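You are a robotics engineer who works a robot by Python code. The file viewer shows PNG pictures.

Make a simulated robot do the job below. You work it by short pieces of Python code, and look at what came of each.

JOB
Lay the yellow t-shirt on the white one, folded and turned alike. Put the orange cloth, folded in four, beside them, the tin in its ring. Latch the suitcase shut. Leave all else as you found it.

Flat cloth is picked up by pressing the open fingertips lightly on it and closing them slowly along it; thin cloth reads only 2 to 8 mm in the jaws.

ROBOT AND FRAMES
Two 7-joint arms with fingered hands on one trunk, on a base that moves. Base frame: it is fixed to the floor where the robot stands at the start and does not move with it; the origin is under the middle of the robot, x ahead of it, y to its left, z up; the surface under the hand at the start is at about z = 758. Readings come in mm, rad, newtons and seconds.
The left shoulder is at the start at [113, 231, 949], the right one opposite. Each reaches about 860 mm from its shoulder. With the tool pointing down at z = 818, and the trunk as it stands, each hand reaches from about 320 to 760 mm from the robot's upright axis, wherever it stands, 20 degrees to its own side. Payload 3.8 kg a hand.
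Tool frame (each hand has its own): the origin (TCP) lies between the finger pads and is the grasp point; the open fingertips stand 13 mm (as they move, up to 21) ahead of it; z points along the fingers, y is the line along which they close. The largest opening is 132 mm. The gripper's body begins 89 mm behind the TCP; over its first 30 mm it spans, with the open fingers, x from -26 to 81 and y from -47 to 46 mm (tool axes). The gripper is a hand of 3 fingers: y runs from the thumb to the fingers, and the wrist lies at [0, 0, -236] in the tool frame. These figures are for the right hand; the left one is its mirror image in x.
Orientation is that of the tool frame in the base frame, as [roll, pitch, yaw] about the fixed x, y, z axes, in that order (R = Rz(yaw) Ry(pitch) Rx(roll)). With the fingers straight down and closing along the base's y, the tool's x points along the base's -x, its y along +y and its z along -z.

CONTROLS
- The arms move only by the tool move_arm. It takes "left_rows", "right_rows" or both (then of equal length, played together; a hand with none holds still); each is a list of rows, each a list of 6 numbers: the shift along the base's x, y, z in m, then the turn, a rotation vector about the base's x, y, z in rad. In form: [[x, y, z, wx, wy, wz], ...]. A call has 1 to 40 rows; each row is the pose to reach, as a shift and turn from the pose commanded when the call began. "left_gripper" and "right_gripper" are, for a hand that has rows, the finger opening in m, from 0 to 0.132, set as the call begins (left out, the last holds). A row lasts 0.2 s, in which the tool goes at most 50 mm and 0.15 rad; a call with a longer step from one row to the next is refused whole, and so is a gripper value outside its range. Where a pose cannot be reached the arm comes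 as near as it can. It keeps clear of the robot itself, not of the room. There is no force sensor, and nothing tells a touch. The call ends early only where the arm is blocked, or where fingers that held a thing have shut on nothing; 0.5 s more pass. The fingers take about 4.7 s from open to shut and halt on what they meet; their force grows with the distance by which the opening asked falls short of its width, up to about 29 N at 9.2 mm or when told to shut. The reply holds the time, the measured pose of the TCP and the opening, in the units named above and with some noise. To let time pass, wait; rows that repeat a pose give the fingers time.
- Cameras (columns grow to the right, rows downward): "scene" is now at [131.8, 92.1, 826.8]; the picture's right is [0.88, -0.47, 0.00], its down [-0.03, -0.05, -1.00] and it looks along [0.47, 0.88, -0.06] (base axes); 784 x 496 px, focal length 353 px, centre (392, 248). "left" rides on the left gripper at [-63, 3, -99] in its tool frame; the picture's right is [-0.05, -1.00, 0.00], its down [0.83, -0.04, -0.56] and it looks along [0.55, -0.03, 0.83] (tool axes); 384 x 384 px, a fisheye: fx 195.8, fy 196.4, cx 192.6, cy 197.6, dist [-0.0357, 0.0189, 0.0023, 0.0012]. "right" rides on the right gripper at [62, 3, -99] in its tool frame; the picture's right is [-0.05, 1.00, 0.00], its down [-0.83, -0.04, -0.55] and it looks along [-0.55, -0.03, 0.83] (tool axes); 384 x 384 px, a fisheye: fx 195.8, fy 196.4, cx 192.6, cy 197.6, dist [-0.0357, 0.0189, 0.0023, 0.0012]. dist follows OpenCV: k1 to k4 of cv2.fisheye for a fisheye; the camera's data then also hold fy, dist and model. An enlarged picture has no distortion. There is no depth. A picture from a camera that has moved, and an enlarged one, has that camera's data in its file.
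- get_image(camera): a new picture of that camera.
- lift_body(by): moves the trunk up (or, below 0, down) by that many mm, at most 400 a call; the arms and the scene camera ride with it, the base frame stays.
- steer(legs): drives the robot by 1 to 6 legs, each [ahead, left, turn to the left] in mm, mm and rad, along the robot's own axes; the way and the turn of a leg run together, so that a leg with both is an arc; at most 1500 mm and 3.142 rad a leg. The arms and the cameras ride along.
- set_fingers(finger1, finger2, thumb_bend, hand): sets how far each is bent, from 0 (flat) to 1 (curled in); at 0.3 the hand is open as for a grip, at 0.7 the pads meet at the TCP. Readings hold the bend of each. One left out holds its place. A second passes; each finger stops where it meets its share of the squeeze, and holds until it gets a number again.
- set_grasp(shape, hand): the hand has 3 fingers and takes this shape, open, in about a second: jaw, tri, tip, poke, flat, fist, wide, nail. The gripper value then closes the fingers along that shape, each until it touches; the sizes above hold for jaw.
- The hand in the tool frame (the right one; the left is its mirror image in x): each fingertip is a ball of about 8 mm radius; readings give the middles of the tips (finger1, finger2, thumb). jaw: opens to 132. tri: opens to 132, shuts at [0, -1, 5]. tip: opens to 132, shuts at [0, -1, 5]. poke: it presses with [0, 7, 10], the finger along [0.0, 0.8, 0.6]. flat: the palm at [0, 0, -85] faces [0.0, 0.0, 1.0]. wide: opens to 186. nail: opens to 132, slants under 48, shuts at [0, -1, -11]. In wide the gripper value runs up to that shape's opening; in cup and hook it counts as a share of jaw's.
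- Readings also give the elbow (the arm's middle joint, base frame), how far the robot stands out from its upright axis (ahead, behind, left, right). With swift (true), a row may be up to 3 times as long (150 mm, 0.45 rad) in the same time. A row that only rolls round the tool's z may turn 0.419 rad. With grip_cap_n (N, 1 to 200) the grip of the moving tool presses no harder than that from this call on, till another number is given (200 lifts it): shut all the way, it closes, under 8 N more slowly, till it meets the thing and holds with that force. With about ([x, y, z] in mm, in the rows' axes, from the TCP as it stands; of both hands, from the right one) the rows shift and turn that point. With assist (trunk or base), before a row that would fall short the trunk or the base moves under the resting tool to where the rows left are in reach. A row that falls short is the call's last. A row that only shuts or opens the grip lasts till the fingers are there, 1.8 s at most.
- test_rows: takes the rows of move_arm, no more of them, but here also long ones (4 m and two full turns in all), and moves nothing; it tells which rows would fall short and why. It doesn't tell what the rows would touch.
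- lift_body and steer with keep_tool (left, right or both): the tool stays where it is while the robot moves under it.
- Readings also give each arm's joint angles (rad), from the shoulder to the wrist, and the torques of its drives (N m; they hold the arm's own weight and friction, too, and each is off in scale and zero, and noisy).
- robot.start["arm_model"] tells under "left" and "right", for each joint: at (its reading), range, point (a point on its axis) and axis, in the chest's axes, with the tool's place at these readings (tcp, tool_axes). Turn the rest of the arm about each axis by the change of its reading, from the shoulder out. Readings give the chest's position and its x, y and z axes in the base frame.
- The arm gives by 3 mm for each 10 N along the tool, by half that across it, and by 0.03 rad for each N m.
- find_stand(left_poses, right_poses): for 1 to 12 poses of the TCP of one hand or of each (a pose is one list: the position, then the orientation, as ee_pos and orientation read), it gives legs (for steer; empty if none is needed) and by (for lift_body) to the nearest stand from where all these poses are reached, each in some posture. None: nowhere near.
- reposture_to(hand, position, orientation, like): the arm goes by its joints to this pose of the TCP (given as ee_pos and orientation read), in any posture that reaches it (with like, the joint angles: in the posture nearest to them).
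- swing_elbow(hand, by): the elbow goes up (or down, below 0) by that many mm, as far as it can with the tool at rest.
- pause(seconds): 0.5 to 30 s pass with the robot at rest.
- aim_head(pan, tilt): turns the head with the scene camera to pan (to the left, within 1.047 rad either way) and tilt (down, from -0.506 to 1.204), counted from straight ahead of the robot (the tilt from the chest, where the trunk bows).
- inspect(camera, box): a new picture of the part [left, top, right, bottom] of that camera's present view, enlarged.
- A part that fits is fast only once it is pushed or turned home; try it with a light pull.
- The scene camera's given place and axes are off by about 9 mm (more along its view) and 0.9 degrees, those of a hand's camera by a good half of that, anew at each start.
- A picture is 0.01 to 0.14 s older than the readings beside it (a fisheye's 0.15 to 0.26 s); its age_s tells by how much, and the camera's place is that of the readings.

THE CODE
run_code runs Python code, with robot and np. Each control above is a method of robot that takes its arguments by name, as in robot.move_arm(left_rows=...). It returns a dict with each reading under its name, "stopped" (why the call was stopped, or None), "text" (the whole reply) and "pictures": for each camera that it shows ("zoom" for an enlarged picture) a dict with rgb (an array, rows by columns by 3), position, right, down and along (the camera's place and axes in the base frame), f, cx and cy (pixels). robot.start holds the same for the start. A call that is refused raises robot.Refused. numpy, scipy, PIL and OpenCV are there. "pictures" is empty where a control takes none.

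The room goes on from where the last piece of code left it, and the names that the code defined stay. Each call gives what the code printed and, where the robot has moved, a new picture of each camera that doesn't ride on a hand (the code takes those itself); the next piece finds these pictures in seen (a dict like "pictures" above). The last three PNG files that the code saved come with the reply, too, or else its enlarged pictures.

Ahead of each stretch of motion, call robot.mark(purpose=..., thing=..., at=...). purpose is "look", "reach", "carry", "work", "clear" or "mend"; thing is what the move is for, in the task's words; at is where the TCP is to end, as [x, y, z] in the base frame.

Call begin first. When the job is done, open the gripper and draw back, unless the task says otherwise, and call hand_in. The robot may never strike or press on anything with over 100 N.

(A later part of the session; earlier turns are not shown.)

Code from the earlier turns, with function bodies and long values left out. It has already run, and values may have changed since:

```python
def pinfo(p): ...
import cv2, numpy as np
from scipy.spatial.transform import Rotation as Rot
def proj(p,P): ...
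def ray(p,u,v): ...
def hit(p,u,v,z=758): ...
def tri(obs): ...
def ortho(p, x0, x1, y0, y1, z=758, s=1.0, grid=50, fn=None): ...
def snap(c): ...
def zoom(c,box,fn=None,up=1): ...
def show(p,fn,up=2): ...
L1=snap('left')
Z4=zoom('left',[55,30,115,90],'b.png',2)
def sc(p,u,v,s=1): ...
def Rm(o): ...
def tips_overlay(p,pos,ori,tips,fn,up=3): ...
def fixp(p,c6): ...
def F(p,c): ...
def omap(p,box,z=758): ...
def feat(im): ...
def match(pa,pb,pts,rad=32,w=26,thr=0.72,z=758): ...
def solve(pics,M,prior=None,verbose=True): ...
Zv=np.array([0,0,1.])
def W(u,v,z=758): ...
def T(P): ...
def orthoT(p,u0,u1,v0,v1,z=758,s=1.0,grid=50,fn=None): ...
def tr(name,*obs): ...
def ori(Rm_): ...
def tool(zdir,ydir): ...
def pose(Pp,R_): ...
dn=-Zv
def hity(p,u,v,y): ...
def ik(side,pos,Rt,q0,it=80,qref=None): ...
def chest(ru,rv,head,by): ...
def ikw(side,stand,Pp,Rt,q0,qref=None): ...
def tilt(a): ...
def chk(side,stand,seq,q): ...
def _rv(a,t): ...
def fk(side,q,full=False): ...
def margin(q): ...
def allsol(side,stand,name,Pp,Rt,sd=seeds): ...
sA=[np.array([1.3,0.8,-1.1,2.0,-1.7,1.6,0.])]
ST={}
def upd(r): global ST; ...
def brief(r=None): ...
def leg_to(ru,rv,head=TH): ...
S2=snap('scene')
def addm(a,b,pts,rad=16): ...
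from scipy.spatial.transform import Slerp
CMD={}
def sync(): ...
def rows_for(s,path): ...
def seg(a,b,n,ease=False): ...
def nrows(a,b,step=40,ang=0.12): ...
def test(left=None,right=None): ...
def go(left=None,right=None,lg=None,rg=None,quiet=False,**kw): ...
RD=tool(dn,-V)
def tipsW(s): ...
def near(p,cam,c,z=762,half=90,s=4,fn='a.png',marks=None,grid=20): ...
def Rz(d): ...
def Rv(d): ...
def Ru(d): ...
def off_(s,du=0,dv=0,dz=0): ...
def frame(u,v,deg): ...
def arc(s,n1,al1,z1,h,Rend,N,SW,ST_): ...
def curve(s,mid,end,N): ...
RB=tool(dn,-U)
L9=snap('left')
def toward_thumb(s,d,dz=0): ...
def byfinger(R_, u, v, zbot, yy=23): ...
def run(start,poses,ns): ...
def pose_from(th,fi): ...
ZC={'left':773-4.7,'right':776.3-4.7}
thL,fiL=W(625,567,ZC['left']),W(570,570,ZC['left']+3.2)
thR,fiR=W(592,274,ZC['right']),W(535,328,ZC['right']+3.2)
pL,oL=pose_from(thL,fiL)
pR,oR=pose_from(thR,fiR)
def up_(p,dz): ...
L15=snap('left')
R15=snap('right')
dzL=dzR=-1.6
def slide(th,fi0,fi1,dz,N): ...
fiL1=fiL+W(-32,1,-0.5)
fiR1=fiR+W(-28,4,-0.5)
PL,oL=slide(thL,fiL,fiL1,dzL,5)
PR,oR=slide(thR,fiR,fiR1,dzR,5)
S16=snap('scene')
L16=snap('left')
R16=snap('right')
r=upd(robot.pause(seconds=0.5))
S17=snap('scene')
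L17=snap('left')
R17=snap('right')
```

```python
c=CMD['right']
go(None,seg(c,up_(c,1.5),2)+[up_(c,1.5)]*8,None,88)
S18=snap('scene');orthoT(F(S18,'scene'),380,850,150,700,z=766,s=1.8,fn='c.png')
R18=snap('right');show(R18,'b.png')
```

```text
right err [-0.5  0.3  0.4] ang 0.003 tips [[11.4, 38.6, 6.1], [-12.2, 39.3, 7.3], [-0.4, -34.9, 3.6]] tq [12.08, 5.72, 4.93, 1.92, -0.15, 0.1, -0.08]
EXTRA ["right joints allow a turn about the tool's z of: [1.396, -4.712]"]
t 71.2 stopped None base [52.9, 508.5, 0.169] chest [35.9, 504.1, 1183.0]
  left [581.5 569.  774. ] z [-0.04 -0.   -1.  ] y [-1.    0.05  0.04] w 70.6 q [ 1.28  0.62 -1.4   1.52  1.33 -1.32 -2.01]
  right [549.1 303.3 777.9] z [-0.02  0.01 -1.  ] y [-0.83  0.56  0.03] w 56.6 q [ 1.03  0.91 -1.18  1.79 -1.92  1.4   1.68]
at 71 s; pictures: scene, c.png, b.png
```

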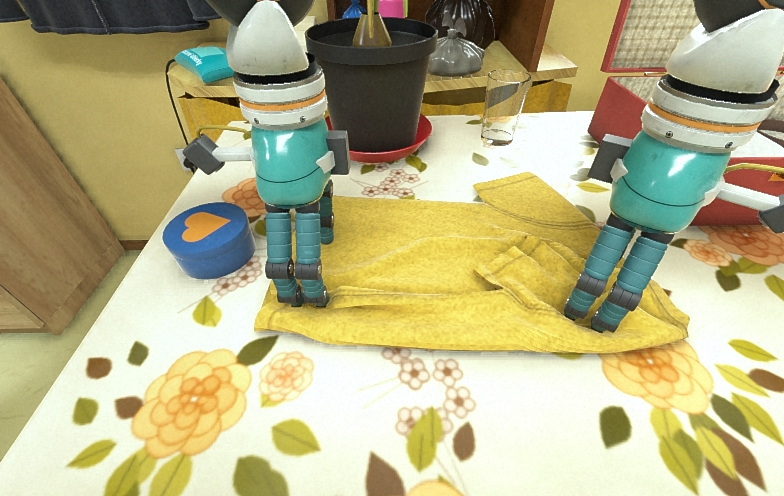

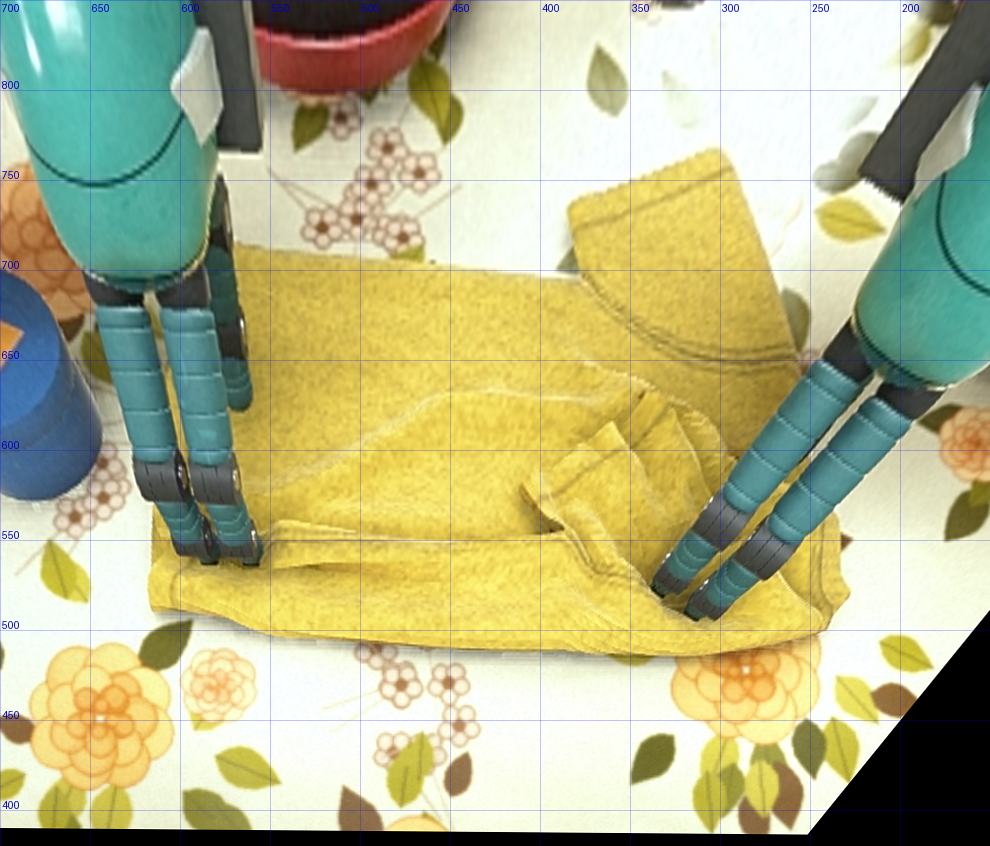

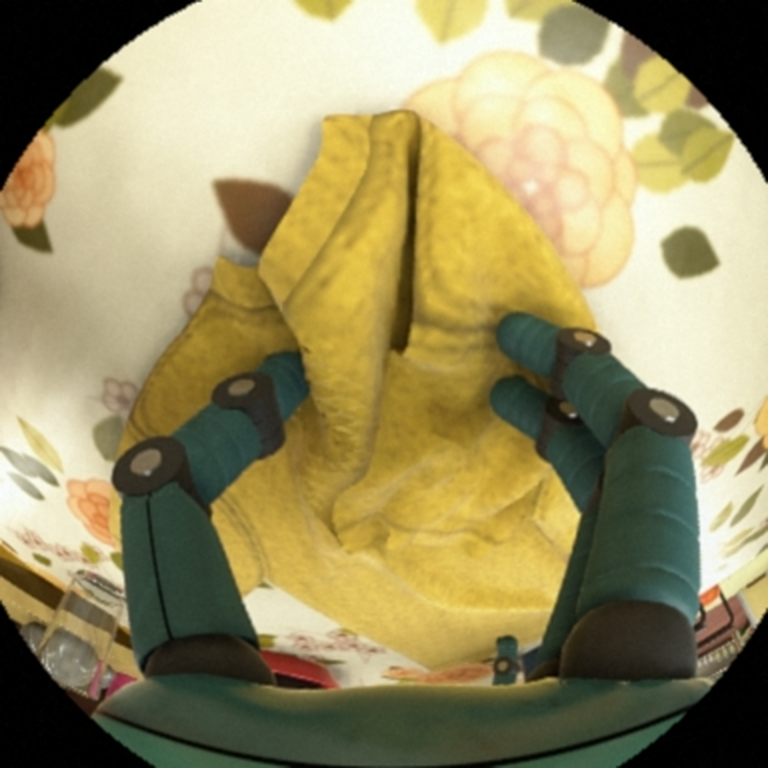

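```python
robot.mark(purpose="clear",thing="yellow t-shirt",at=W(680,590,860).tolist())
cl,cr=CMD['left'],CMD['right']
PL=run(cl,[up_(cl,30),(W(640,610,880),Rz(-4)@RB)],[3,6]);PR=run(cr,[up_(cr,35),(W(660,290,885),Rz(-90)@RD)],[3,6])
go(PL,PR,30,30)
S19=snap('scene');orthoT(F(S19,'scene'),380,850,150,700,z=766,s=1.8,fn='a.png')
Zs=zoom('scene',[230,160,720,380],'b.png')
R19=snap('right');show(R19,'c.png')
```

```text
left err [-44.8 -31.3 -58.3] ang 0.034 tips [[-12.2, 22.2, 4.9], [12.5, 21.7, 4.6], [0.2, -24.7, 3.7]] tq [21.23, 6.63, 5.91, 1.14, 0.1, 0.23, 0.08]
right err [-84.9   9.5 -54.4] ang 0.463 tips [[11.7, 22.5, 4.9], [-12.5, 21.9, 5.1], [-0.2, -24.0, 4.0]] tq [12.6, 4.91, 5.37, 1.41, 0.09, -0.07, -0.06]
EXTRA ["left joints allow a turn about the tool's z of: [0.873, -5.411]", "right joints allow a turn about the tool's z of: [1.571, -4.538]", 'stopped in row 5 (right hand): the held thing left the tool; the commanded pose is now the measured one']
t 72.6 stopped stopped in row 5 (right hand): the held thing left the tool; the commanded pose is now the measured one base [52.9, 508.4, 0.169] chest [35.8, 504.0, 1183.3]
  left [595.2 578.7 821.7] z [-0.02  0.   -1.  ] y [-1.    0.05  0.02] w 28.8 q [ 1.34  0.68 -1.35  1.57  1.38 -1.38 -2.02]
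  right [575.1 299.5 830.6] z [-0.02  0.01 -1.  ] y [-0.89  0.45  0.02] w 30.0 q [ 1.14  0.94 -1.16  1.77 -1.81  1.45  1.5 ]
at 73 s; pictures: scene, a.png, b.png, c.png
```

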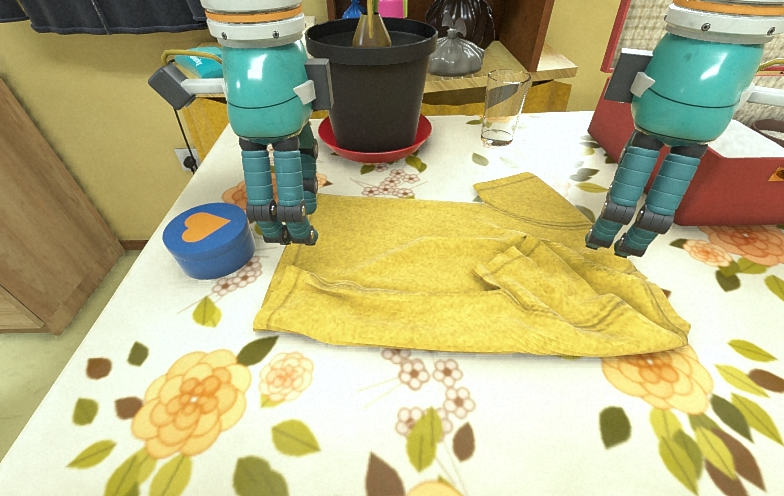

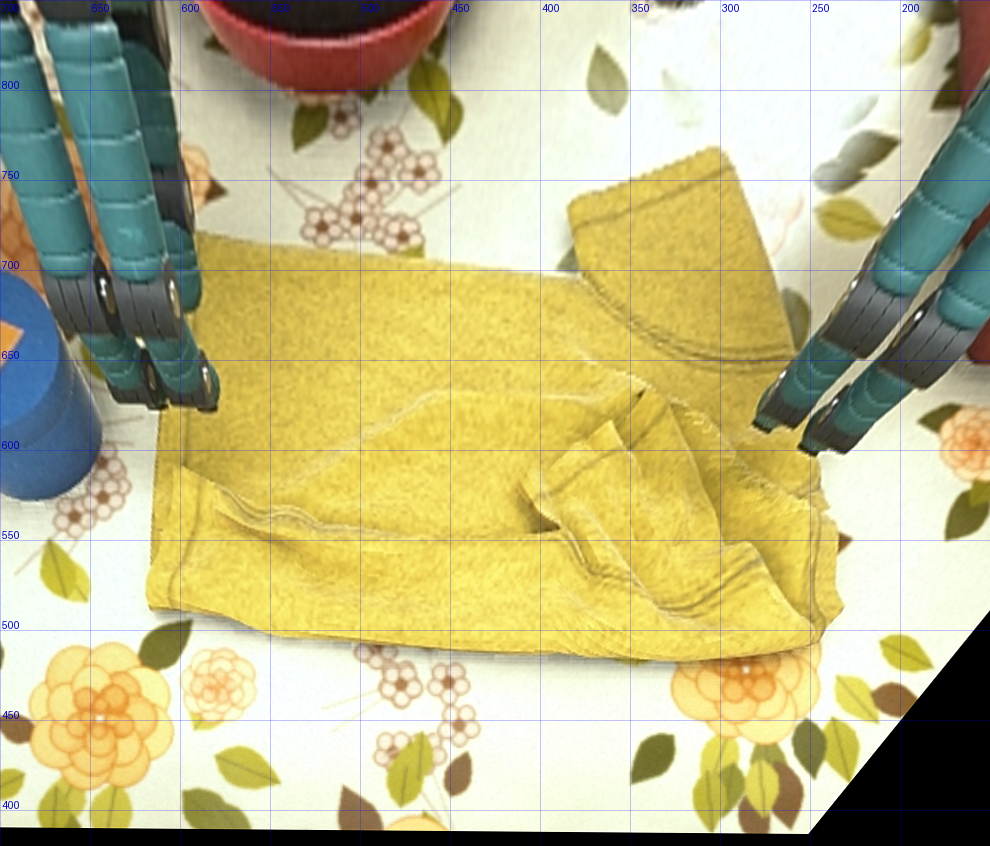

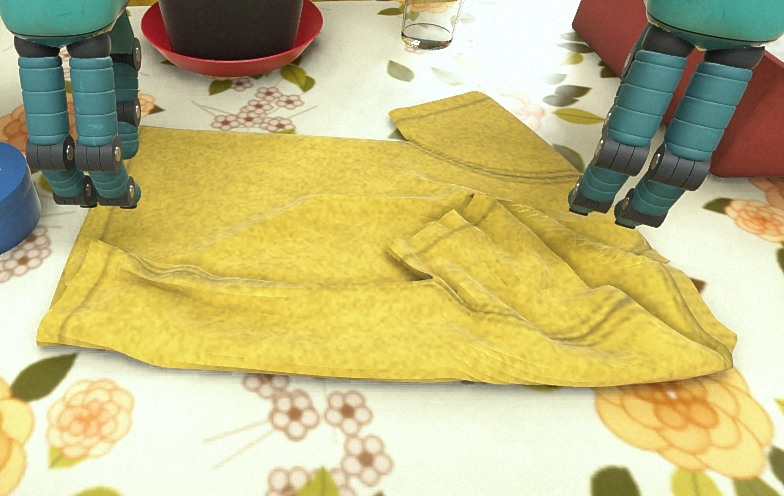

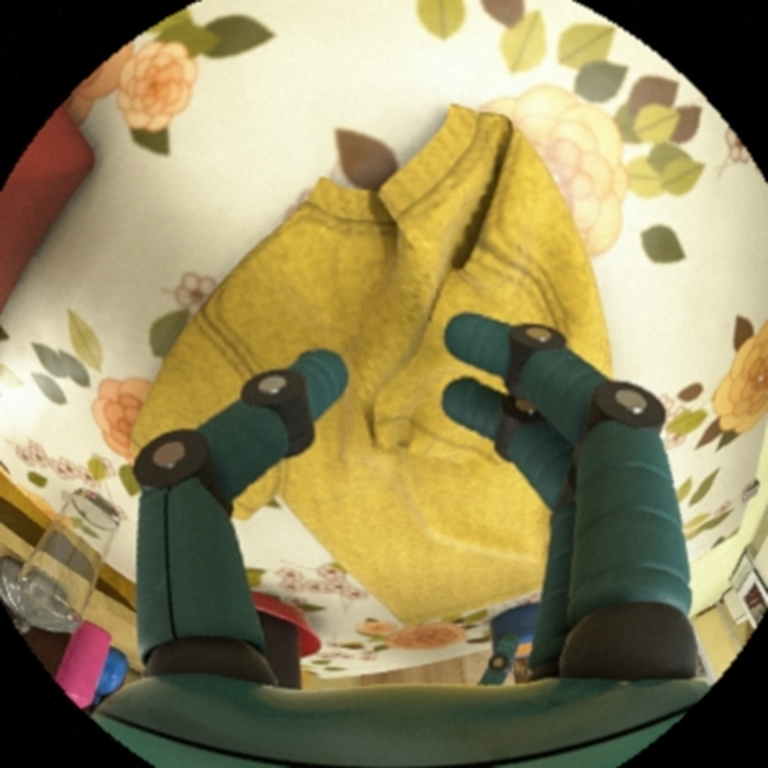

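```python
_go=go
def go(*a,**k):
    r=_go(*a,**k)
    if r['stopped'] or 'measured one' in r['text'] or 'short' in r['text']: sync(); print('resynced')
    return r
sync()
tl=(W(699,586,800),Rz(-5)@RB); trr=(W(731,335,803),Rz(-71)@RD)
PL=seg(CMD['left'],tl,6,True)+[up_(tl,-30)];PR=seg(CMD['right'],trr,6,True)+[(W(750,342,773),trr[1])]
test(PL,PR)
for by in (0,-40,-70):
    allsol('right',(140.5,491.4,0.169,by),'far %d'%by,W(750,342,773),trr[1],sA)
    allsol('right',(140.5,491.4,0.169,by),'lay %d'%by,W(590,342,795),Rv(55)@Rz(-105)@RD,[np.array([1.2,0.9,-1.4,2.2,-2.4,1.2,1.8])])
    allsol('left',(140.5,491.4,0.169,by),'lay %d'%by,W(640,586,790),Rv(55)@RB,[np.array([1.3,0.8,-1.4,2.0,0.5,-1.3,-1.5])])
```

```text
every row is in reach
left fingertips at the last pose, as now bent (base frame): [[564.0, 709.0, 765.0], [566.0, 685.0, 765.0], [611.0, 701.0, 766.0]]
right fingertips at the last pose, as now bent (base frame): [[666.0, 446.0, 768.0], [654.0, 467.0, 768.0], [700.0, 479.0, 769.0]]
r far 0
      [ 1.36  0.29 -1.17  0.42 -1.79  1.31  0.04] m 0.39 elbow [ 472.1  263.6 1092.2]
r lay 0
l lay 0
      [ 1.08  0.68 -1.58  1.89 -0.03 -1.38 -1.29] m 0.62 elbow [ 422.2  860.9 1041. ]
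r far -40
      [ 1.42  0.49 -1.13  0.8  -1.82  1.42  0.24] m 0.59 elbow [ 487.2  208.6 1061.9]
r lay -40
l lay -40
      [ 1.18  0.75 -1.53  2.04  0.02 -1.48 -1.33] m 0.47 elbow [ 439.4  871.4 1015. ]
r far -70
      [ 1.48  0.58 -1.1   0.96 -1.83  1.49  0.32] m 0.52 elbow [ 496.7  185.9 1041.1]
r lay -70
l lay -70
      [ 1.26  0.8  -1.48  2.14  0.07 -1.55 -1.36] m 0.37 elbow [452.5 876.9 995. ]
at 73 s; pictures: scene
```

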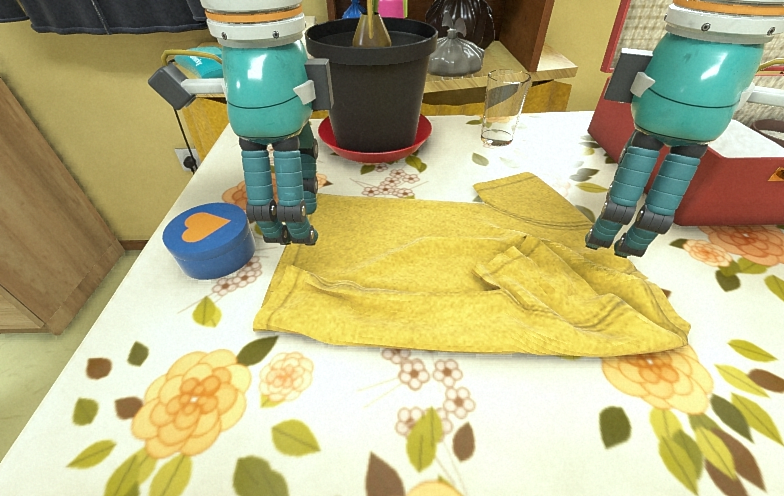

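```python
robot.mark(purpose="reach",thing="yellow t-shirt",at=W(731,335,774).tolist())
tl=(W(699,586,797),Rz(-5)@RB); trr=(W(731,335,800),Rz(-71)@RD)
go(seg(CMD['left'],tl,8,True),seg(CMD['right'],trr,8,True),26,26)
L20=snap('left');R20=snap('right')
near(L20,'left',(699,586),fn='a.png',marks=tipsW('left'));near(R20,'right',(731,335),fn='b.png',marks=tipsW('right'))
```

```text
left err [-0.2 -0.4  0.1] ang 0.005 tips [[-12.6, 20.1, 6.1], [11.9, 20.8, 5.2], [0.0, -22.2, 3.3]] tq [25.14, 7.48, 5.07, 1.19, -0.07, 0.2, 0.09]
right err [-0.5  0.2  0.4] ang 0.004 tips [[11.5, 21.2, 5.4], [-11.7, 21.5, 4.8], [-0.1, -21.9, 3.9]] tq [17.37, 4.73, 3.34, 0.77, -0.15, 0.11, -0.02]
EXTRA ["left joints allow a turn about the tool's z of: [0.524, -5.585]", "right joints allow a turn about the tool's z of: [2.793, -3.142]"]
t 74.8 stopped None base [52.9, 508.4, 0.169] chest [35.7, 503.9, 1183.3]
  left [698.8 585.6 797.1] z [-0. -0. -1.] y [-1.    0.08  0.  ] w 25.5 q [ 1.37  0.48 -1.32  0.98  1.42 -1.33 -2.44]
  right [730.5 335.2 800.4] z [-0. -0. -1.] y [-0.94 -0.33  0.  ] w 24.9 q [ 1.35  0.48 -1.23  0.79 -1.75  1.36  0.23]
at 75 s; pictures: scene, a.png, b.png
```

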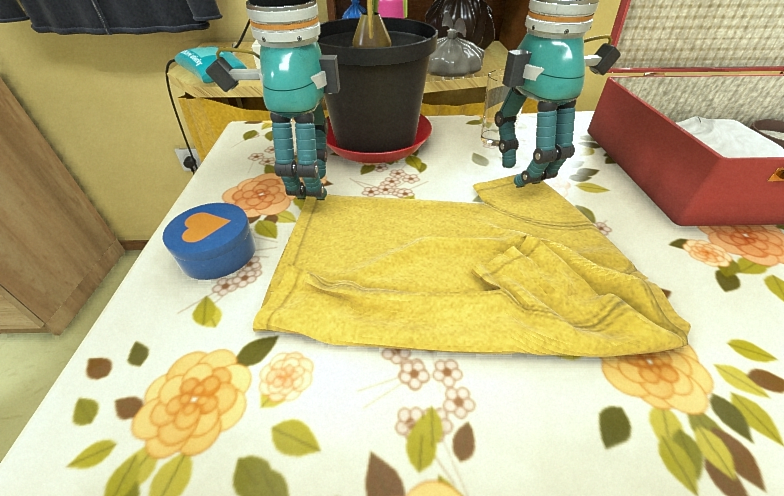

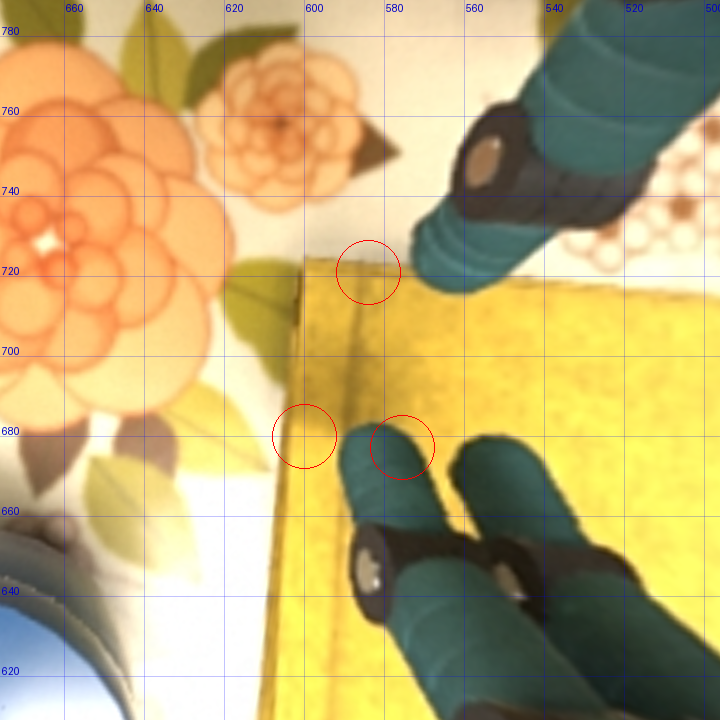

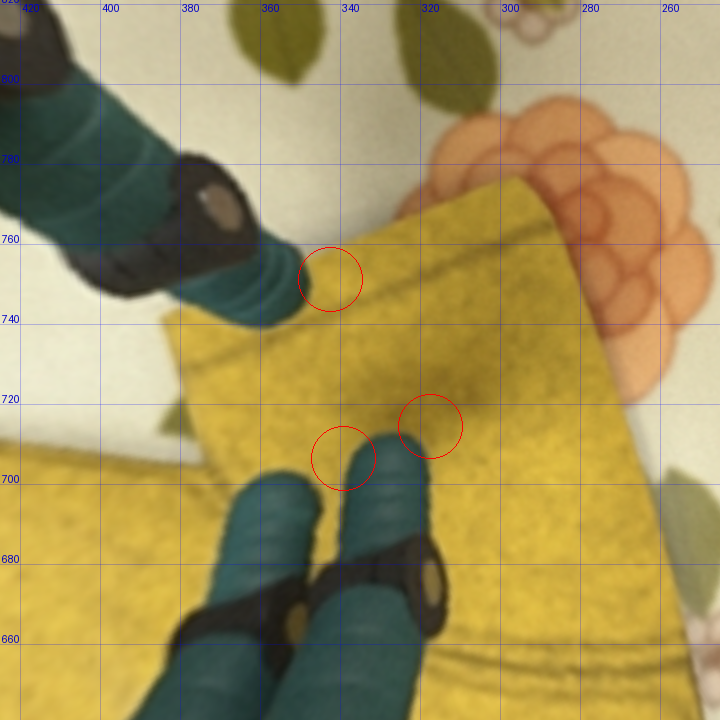

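```python
tl=(W(699.5,583,771),Rz(-5)@RB); trr=(W(738,333,774),Rz(-70)@RD)
go(run(CMD['left'],[up_(tl,8),tl],[2,3]),run(CMD['right'],[up_(trr,8),trr],[2,3]))
def zerr(s): return ST[s+'_ee_pos'][2]-CMD[s][0][2]
def top_up(sides,want=2.3):
    for k in range(2):
        mv={s:[up_(CMD[s],-min(2.5,want+0.5-zerr(s)))] for s in sides if zerr(s)<want-0.9}
        if not mv: break
        go(mv.get('left'),mv.get('right'),quiet=True); print({s:(round(CMD[s][0][2],1),round(zerr(s),1)) for s in sides})
top_up(['left','right'])
pl=seg(CMD['left'],toward_thumb('left',-11,0),5); pr=seg(CMD['right'],toward_thumb('right',-11,0),5)
go(pl+pl[-1:],pr+pr[-1:],0,0)
L21=snap('left');R21=snap('right');show(L21,'a.png');show(R21,'b.png')
```

```text
left err [-0.2  0.1  0.6] ang 0.005 tips [[-11.6, 21.7, 4.7], [11.9, 20.8, 5.2], [0.0, -22.2, 3.3]] tq [22.73, 6.8, 4.11, 1.95, 0.01, 0.19, 0.19]
right err [0.2 0.5 1.9] ang 0.002 tips [[11.5, 21.2, 5.4], [-11.7, 21.5, 4.8], [-0.1, -21.9, 3.9]] tq [15.12, 3.78, 1.94, 0.65, -0.09, 0.0, -0.1]
EXTRA ["left joints allow a turn about the tool's z of: [0.524, -5.585]", "right joints allow a turn about the tool's z of: [2.793, -3.142]"]
t 76.1 stopped None base [52.9, 508.5, 0.169] chest [35.0, 504.4, 1183.1]
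  left [699.3 583.1 771.6] z [-0. -0. -1.] y [-1.    0.08  0.  ] w 25.5 q [ 1.34  0.42 -1.33  0.9   1.4  -1.29 -2.48]
  right [738.2 333.5 775.9] z [ 0. -0. -1.] y [-0.94 -0.34 -0.  ] w 25.2 q [ 1.34  0.39 -1.23  0.61 -1.75  1.31  0.12]
EXTRA ["left joints allow a turn about the tool's z of: [0.524, -5.585]"]
{'left': (np.float64(768.8), np.float64(1.8)), 'right': (np.float64(774.0), np.float64(1.7))}
left err [-0.1 -0.2  3.3] ang 0.005 tips [[-11.8, 6.8, 5.8], [12.0, 5.8, 5.6], [-0.2, -9.4, 5.9]] tq [20.42, 7.11, 3.45, 0.65, -0.29, 0.29, 0.13]
right err [0.8 0.3 2.7] ang 0.003 tips [[12.2, 6.1, 6.5], [-12.7, 6.9, 6.1], [0.1, -9.0, 5.3]] tq [13.8, 4.14, 2.18, 1.15, 0.07, 0.15, -0.03]
EXTRA ["left joints allow a turn about the tool's z of: [0.524, -5.585]", "right joints allow a turn about the tool's z of: [2.793, -3.142]"]
t 78.5 stopped None base [52.9, 508.5, 0.169] chest [34.5, 504.2, 1183.1]
  left [688.4 583.7 772.1] z [ 0. -0. -1.] y [-1.    0.09 -0.  ] w 0.0 q [ 1.33  0.46 -1.33  0.99  1.39 -1.3  -2.42]
  right [728.5 329.5 776.7] z [ 0. -0. -1.] y [-0.94 -0.34 -0.  ] w 0.0 q [ 1.32  0.46 -1.24  0.74 -1.76  1.32  0.19]
at 78 s; pictures: scene, a.png, b.png
```

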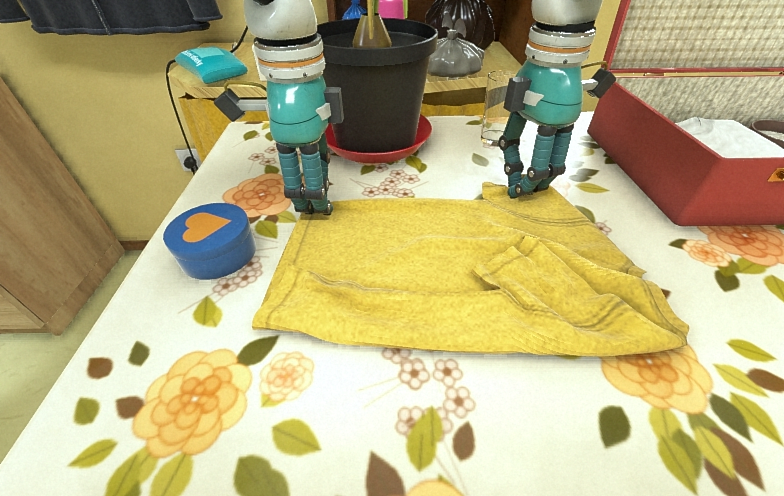

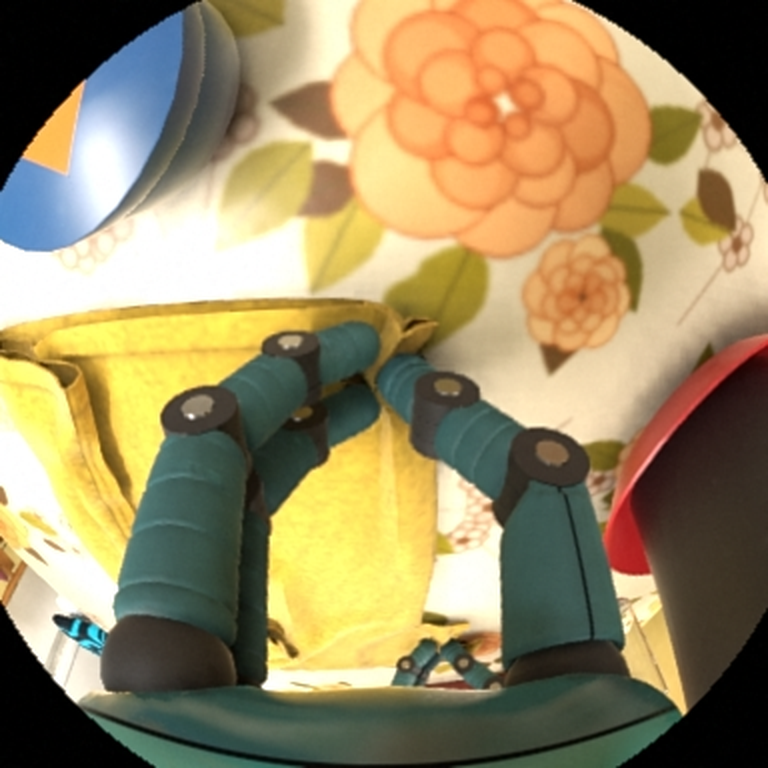

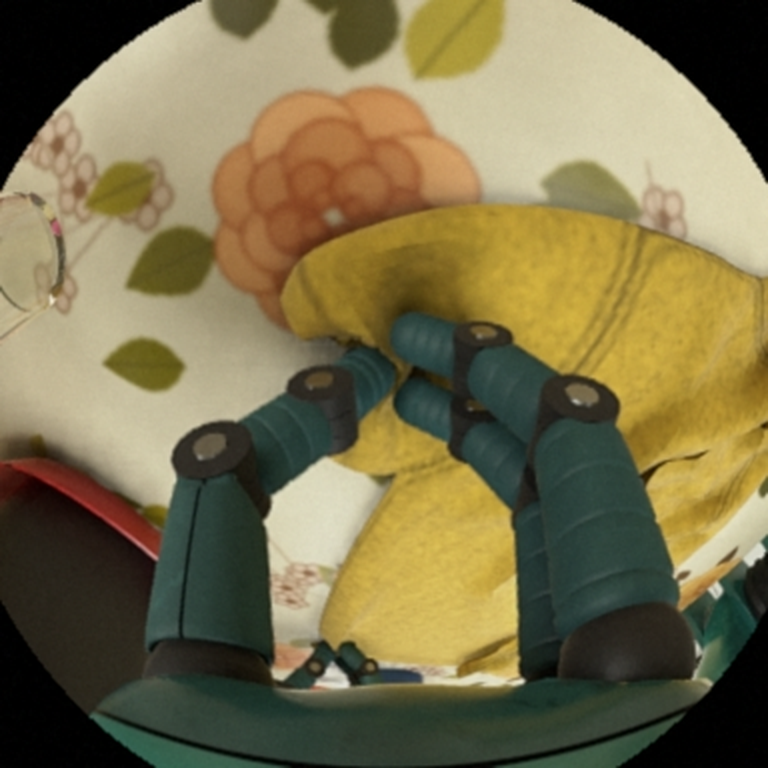

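```python
robot.mark(purpose="work",thing="yellow t-shirt",at=W(590,340,795).tolist())
cl,cr=CMD['left'],CMD['right']
PL=run(cl,[up_(cl,9),(W(693,585,792),Rv(6)@cl[1])],[2,4]);PR=run(cr,[up_(cr,10),(W(747,328,815),Rv(8)@cr[1])],[2,4])
go(PL,PR)
S22=snap('scene');orthoT(F(S22,'scene'),380,850,150,700,z=764,s=1.8,fn='a.png')
Zs=zoom('scene',[230,140,720,380],'b.png');R22=snap('right');show(R22,'c.png')
```

```text
left err [ 0.5 -0.   0.2] ang 0.006 tips [[-12.4, 5.2, 4.5], [11.6, 2.8, 5.2], [0.0, -6.8, 5.5]] tq [23.48, 7.5, 5.6, 1.19, -0.02, 0.09, 0.06]
right err [ 0.4  0.1 -0.1] ang 0.003 tips [[12.1, 2.7, 4.5], [-12.4, 3.3, 4.9], [-0.2, -7.4, 3.6]] tq [16.52, 5.5, 4.54, 0.96, -0.23, -0.06, -0.06]
EXTRA ["left joints allow a turn about the tool's z of: [0.698, -6.283]", "right joints allow a turn about the tool's z of: [2.793, -3.316]"]
t 80.4 stopped None base [53.0, 508.5, 0.169] chest [36.0, 504.4, 1182.8]
  left [693.5 585.  792.2] z [ 0.11 -0.   -0.99] y [-0.99  0.09 -0.11] w 0.0 q [ 1.35  0.55 -1.37  1.18  1.31 -1.24 -2.29]
  right [747.4 328.1 814.9] z [ 0.14  0.   -0.99] y [-0.93 -0.34 -0.13] w 0.0 q [ 1.34  0.58 -1.24  0.99 -1.83  1.26  0.34]
at 80 s; pictures: scene, a.png, b.png, c.png
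```

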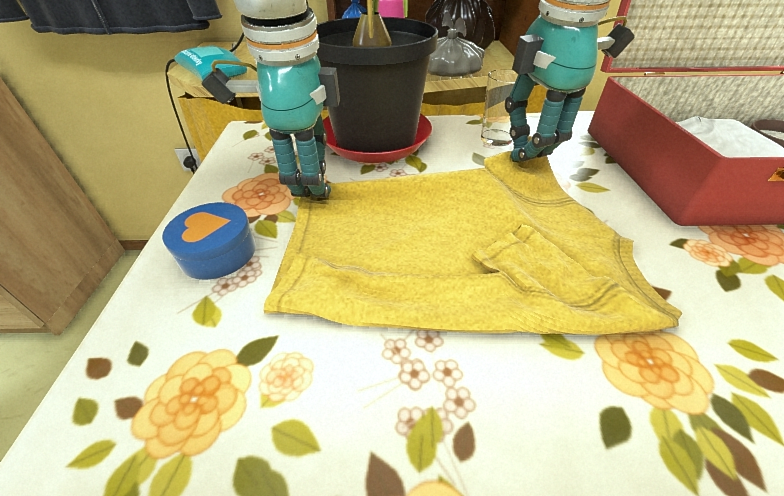

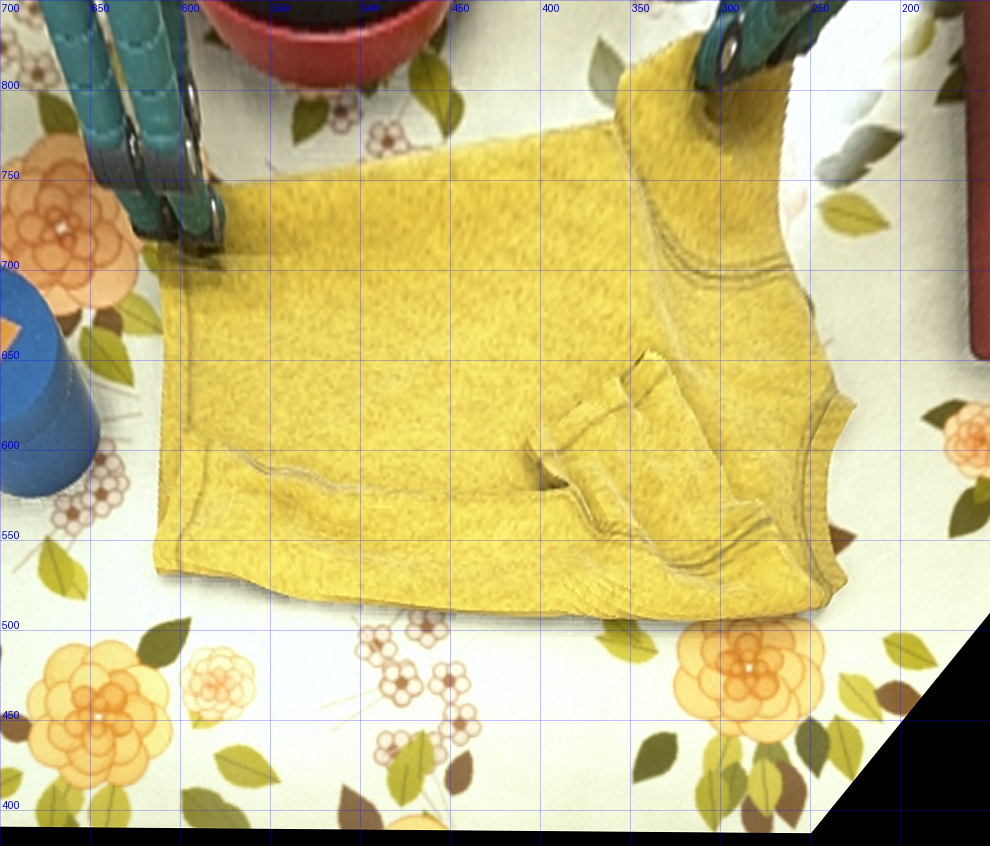

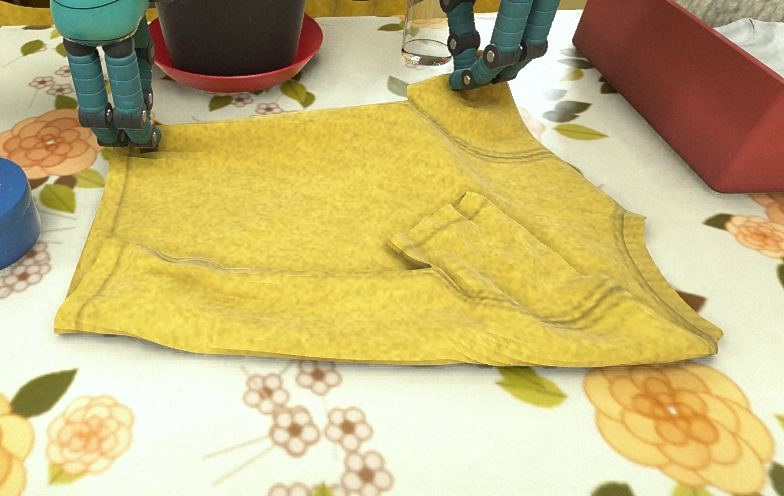

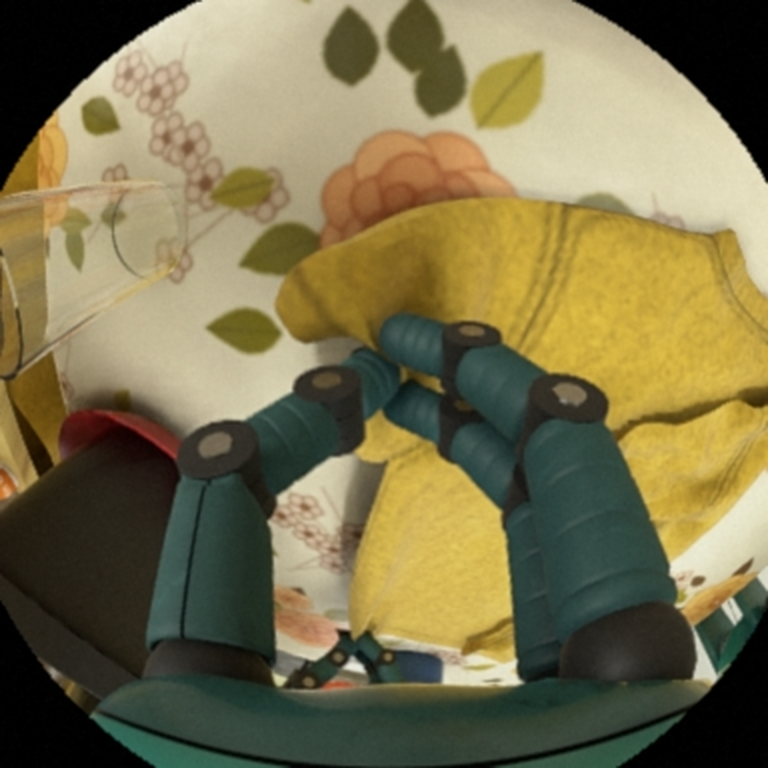

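```python
SW,ST_=frame(576,228,2.5)
print(ST_(CMD['left'][0]),ST_(CMD['right'][0]))
def curve3(s,m1,m2,end,N):
    p0,R0_=CMD[s]; sl=Slerp([0,1],Rot.from_matrix([R0_,end[1]])); out=[]
    for i in range(1,N+1):
        t=i/N; out.append(((1-t)**3*p0+3*t*(1-t)**2*m1+3*t*t*(1-t)*m2+t**3*end[0],sl(t).as_matrix()))
    return out
PL=curve3('left',SW(98,360,797),SW(88,360,795),(SW(85,360,783),Rz(-3)@Rv(48)@RB),14)
PR=curve3('right',SW(135,106,860),SW(60,108,862),(SW(50,108,798),Rz(-3)@Rv(45)@Rz(-104)@RD),14)
test(PL,PR)
```

```text
[101.3 361.8 792. ] [166.5 107.4 815. ]
every row is in reach
left fingertips at the last pose, as now bent (base frame): [[564.0, 704.0, 776.0], [568.0, 681.0, 777.0], [574.0, 694.0, 785.0]]
right fingertips at the last pose, as now bent (base frame): [[564.0, 427.0, 790.0], [565.0, 451.0, 794.0], [571.0, 437.0, 800.0]]
at 80 s; pictures: scene
```

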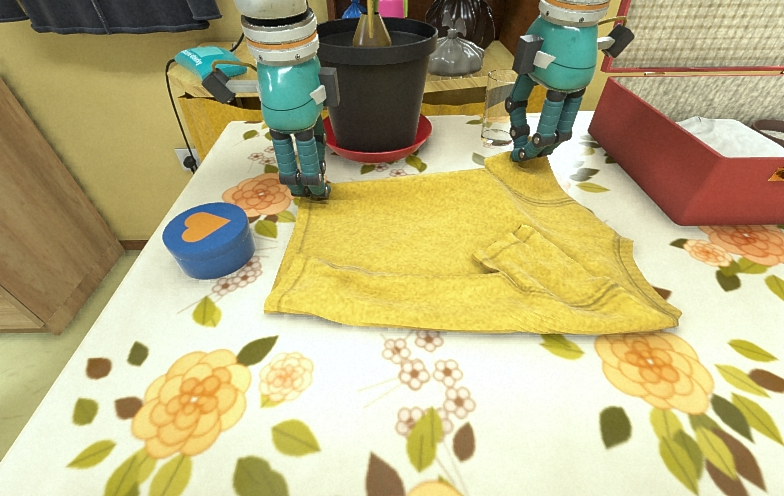

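```python
X=tr('heart tip',(F(L9,'left'),672/2,183/2),(F(L1,'left'),177/2,107/2),(F(Z4,'left'),473/2,410/2),(F(S2,'scene'),228,219))
p,R_=PL[-1]; print('cam',T(p+R_@np.array([-63,3,-99])))
if X[2]<815:
    go(PL,PR)
    S23=snap('scene');orthoT(F(S23,'scene'),380,850,150,700,z=766,s=1.8,fn='a.png')
    L23=snap('left');R23=snap('right');show(L23,'b.png');show(R23,'c.png')
```

```text
heart tip [618.7 660.1 802.9] [2.7 1.9 3.5 2.3]
cam [604.4 650.8 847. ]
left err [ 0.3 -0.2  0. ] ang 0.004 tips [[-12.4, 5.2, 4.5], [11.6, 2.8, 5.2], [0.0, -6.8, 5.5]] tq [19.34, 7.03, 5.94, 2.07, -0.5, 0.12, 0.13]
right err [ 0.2 -0.4  0.5] ang 0.006 tips [[12.1, 2.7, 4.5], [-12.0, 2.1, 3.7], [-0.8, -5.5, 3.9]] tq [12.54, 3.48, 4.54, 1.07, -0.47, 0.26, -0.1]
EXTRA ["left joints allow a turn about the tool's z of: [2.618, -3.84]", "right joints allow a turn about the tool's z of: [0.698, -5.934]"]
t 83.7 stopped None base [52.9, 508.5, 0.169] chest [35.3, 504.1, 1183.2]
  left [676.9 583.7 783. ] z [ 0.74 -0.04 -0.67] y [-0.67  0.03 -0.74] w 0.0 q [ 1.12  0.69 -1.51  1.76  0.18 -1.17 -1.44]
  right [630.9 333.3 798.5] z [ 0.71 -0.04 -0.7 ] y [-0.67  0.28 -0.69] w 0.0 q [ 1.43  0.81 -1.92  1.99 -2.87  1.21  2.35]
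at 84 s; pictures: scene, a.png, b.png, c.png
```

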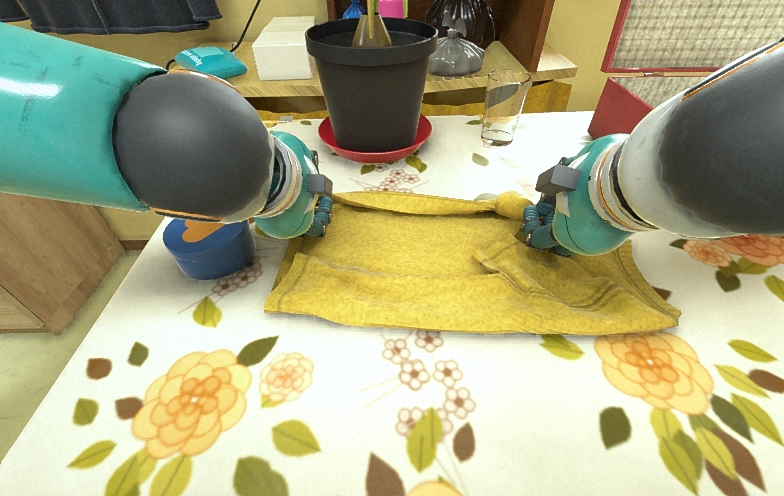

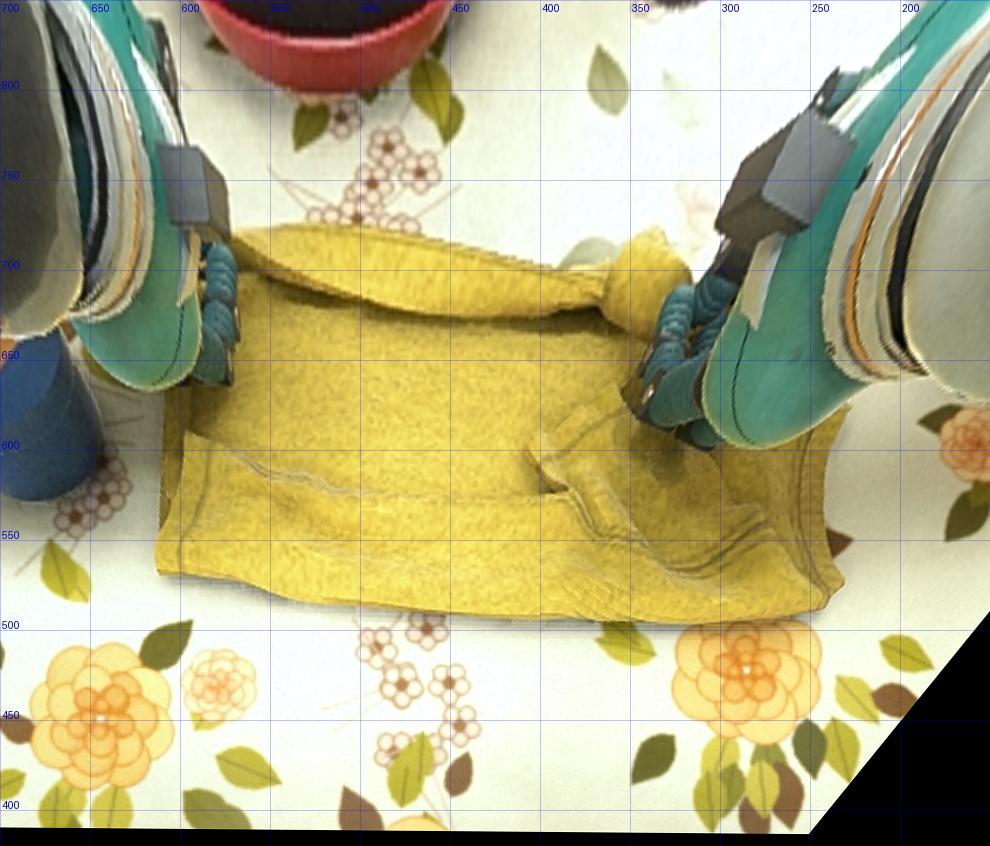

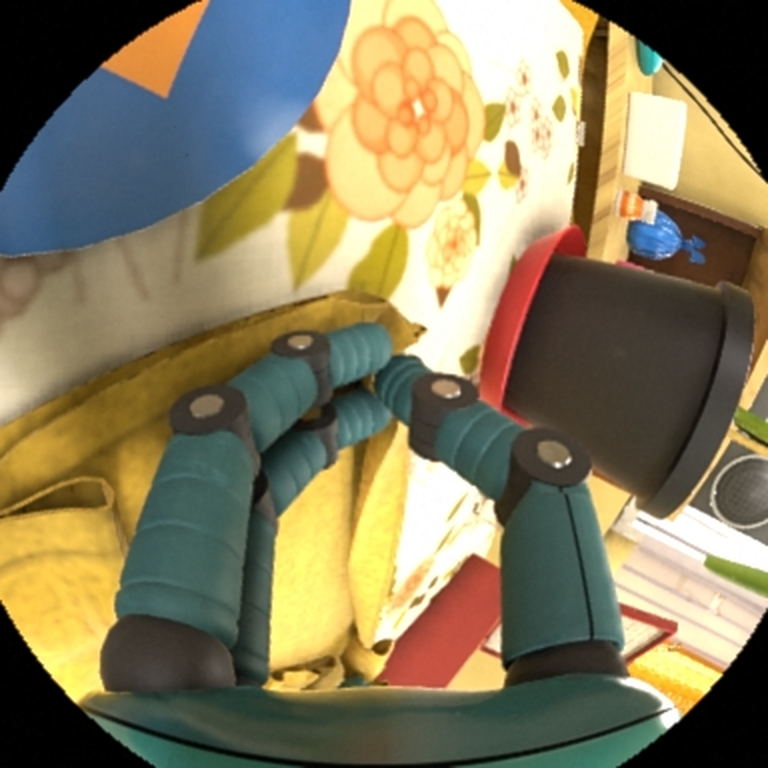

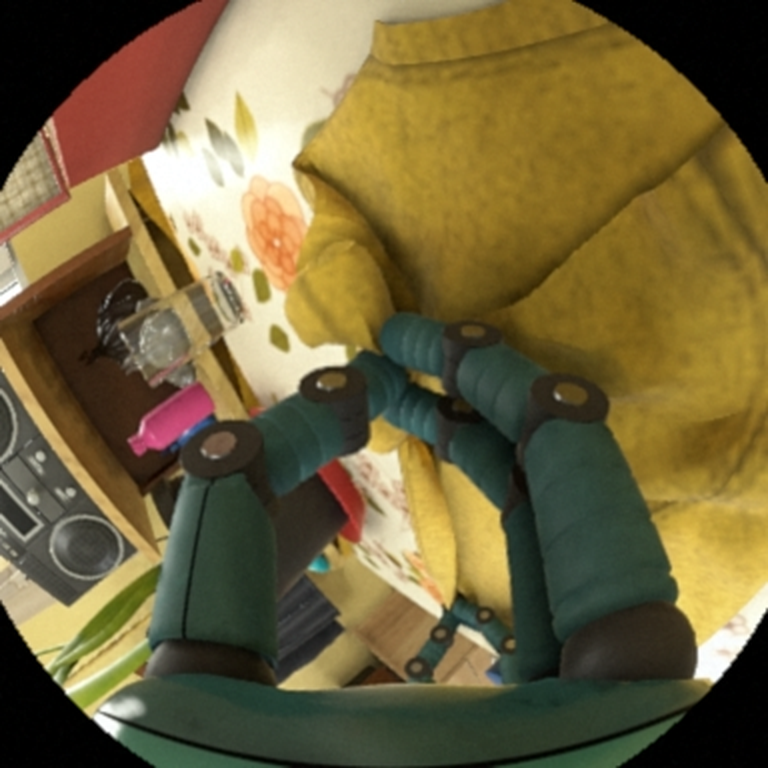

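```python
print(T(hit(F(R23,'right'),296/2,163/2,768)))
orthoT(F(R23,'right'),480,800,180,620,z=766,s=2,fn='a.png');orthoT(F(L23,'left'),480,800,300,700,z=766,s=2,fn='b.png')
Zs=zoom('scene',[300,170,560,270],'c.png')
```

```text
[677.7 258.  768. ]
at 84 s; pictures: a.png, b.png, c.png
```

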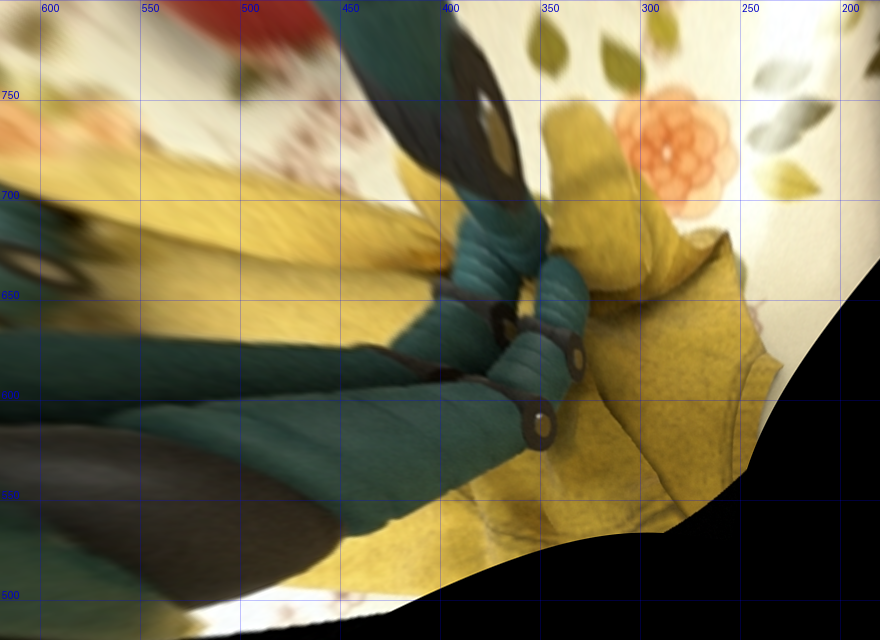

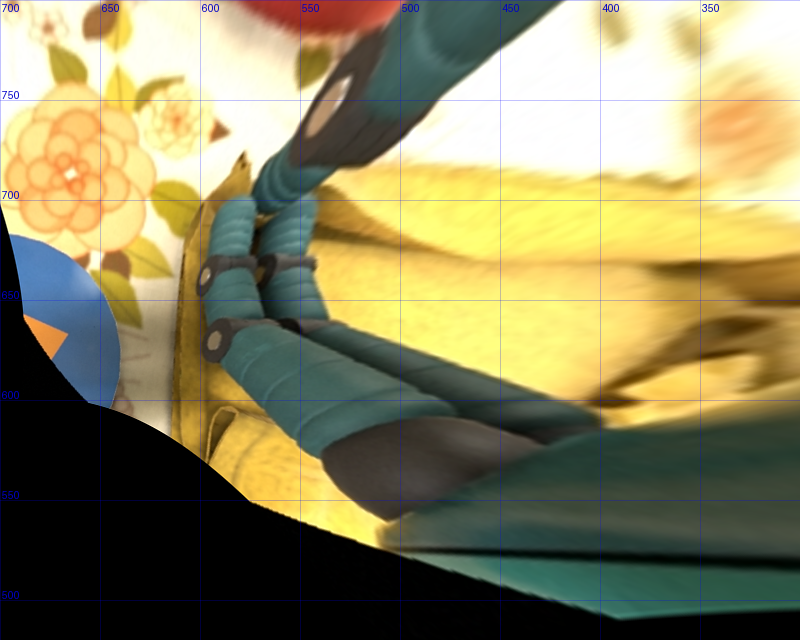

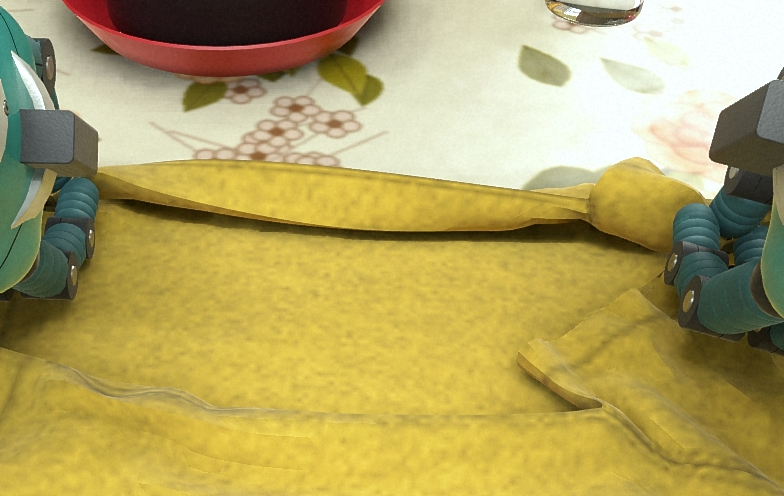

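```python
PL=curve('left',SW(76,360,788),(SW(66,360,783),CMD['left'][1]),5)
PR=curve('right',SW(38,108,806),(SW(25,110,798),Rz(-3)@Rv(40)@Rz(-104)@RD),5)
test(PL,PR);go(PL,PR)
S24=snap('scene');Zs=zoom('scene',[300,170,560,290],'a.png')
L24=snap('left');R24=snap('right');show(L24,'b.png');show(R24,'c.png')
```

```text
every row is in reach
left fingertips at the last pose, as now bent (base frame): [[545.0, 702.0, 776.0], [550.0, 678.0, 777.0], [555.0, 691.0, 785.0]]
right fingertips at the last pose, as now bent (base frame): [[538.0, 426.0, 790.0], [540.0, 449.0, 795.0], [544.0, 436.0, 799.0]]
left err [ 0.5 -0.2 -0.3] ang 0.004 tips [[-12.4, 5.2, 4.5], [11.6, 2.8, 5.2], [0.0, -6.8, 5.5]] tq [19.27, 7.18, 5.3, 2.47, -0.56, 0.07, 0.1]
right err [-0.1  0.4 -0.5] ang 0.003 tips [[12.1, 2.7, 4.5], [-12.0, 2.1, 3.7], [-0.8, -5.5, 3.9]] tq [13.23, 3.56, 4.38, 1.4, -0.39, 0.26, -0.11]
EXTRA ["left joints allow a turn about the tool's z of: [2.618, -3.84]", "right joints allow a turn about the tool's z of: [1.222, -5.934]"]
t 85.5 stopped None base [53.0, 508.5, 0.169] chest [35.5, 504.1, 1183.2]
  left [658.1 584.6 782.7] z [ 0.74 -0.04 -0.67] y [-0.67  0.03 -0.74] w 0.0 q [ 1.1   0.7  -1.52  1.82  0.15 -1.22 -1.42]
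  right [605.7 337.3 797.5] z [ 0.64 -0.03 -0.77] y [-0.73  0.28 -0.62] w 0.0 q [ 1.44  0.83 -1.9   2.05 -2.77  1.21  2.31]
at 85 s; pictures: scene, a.png, b.png, c.png
```

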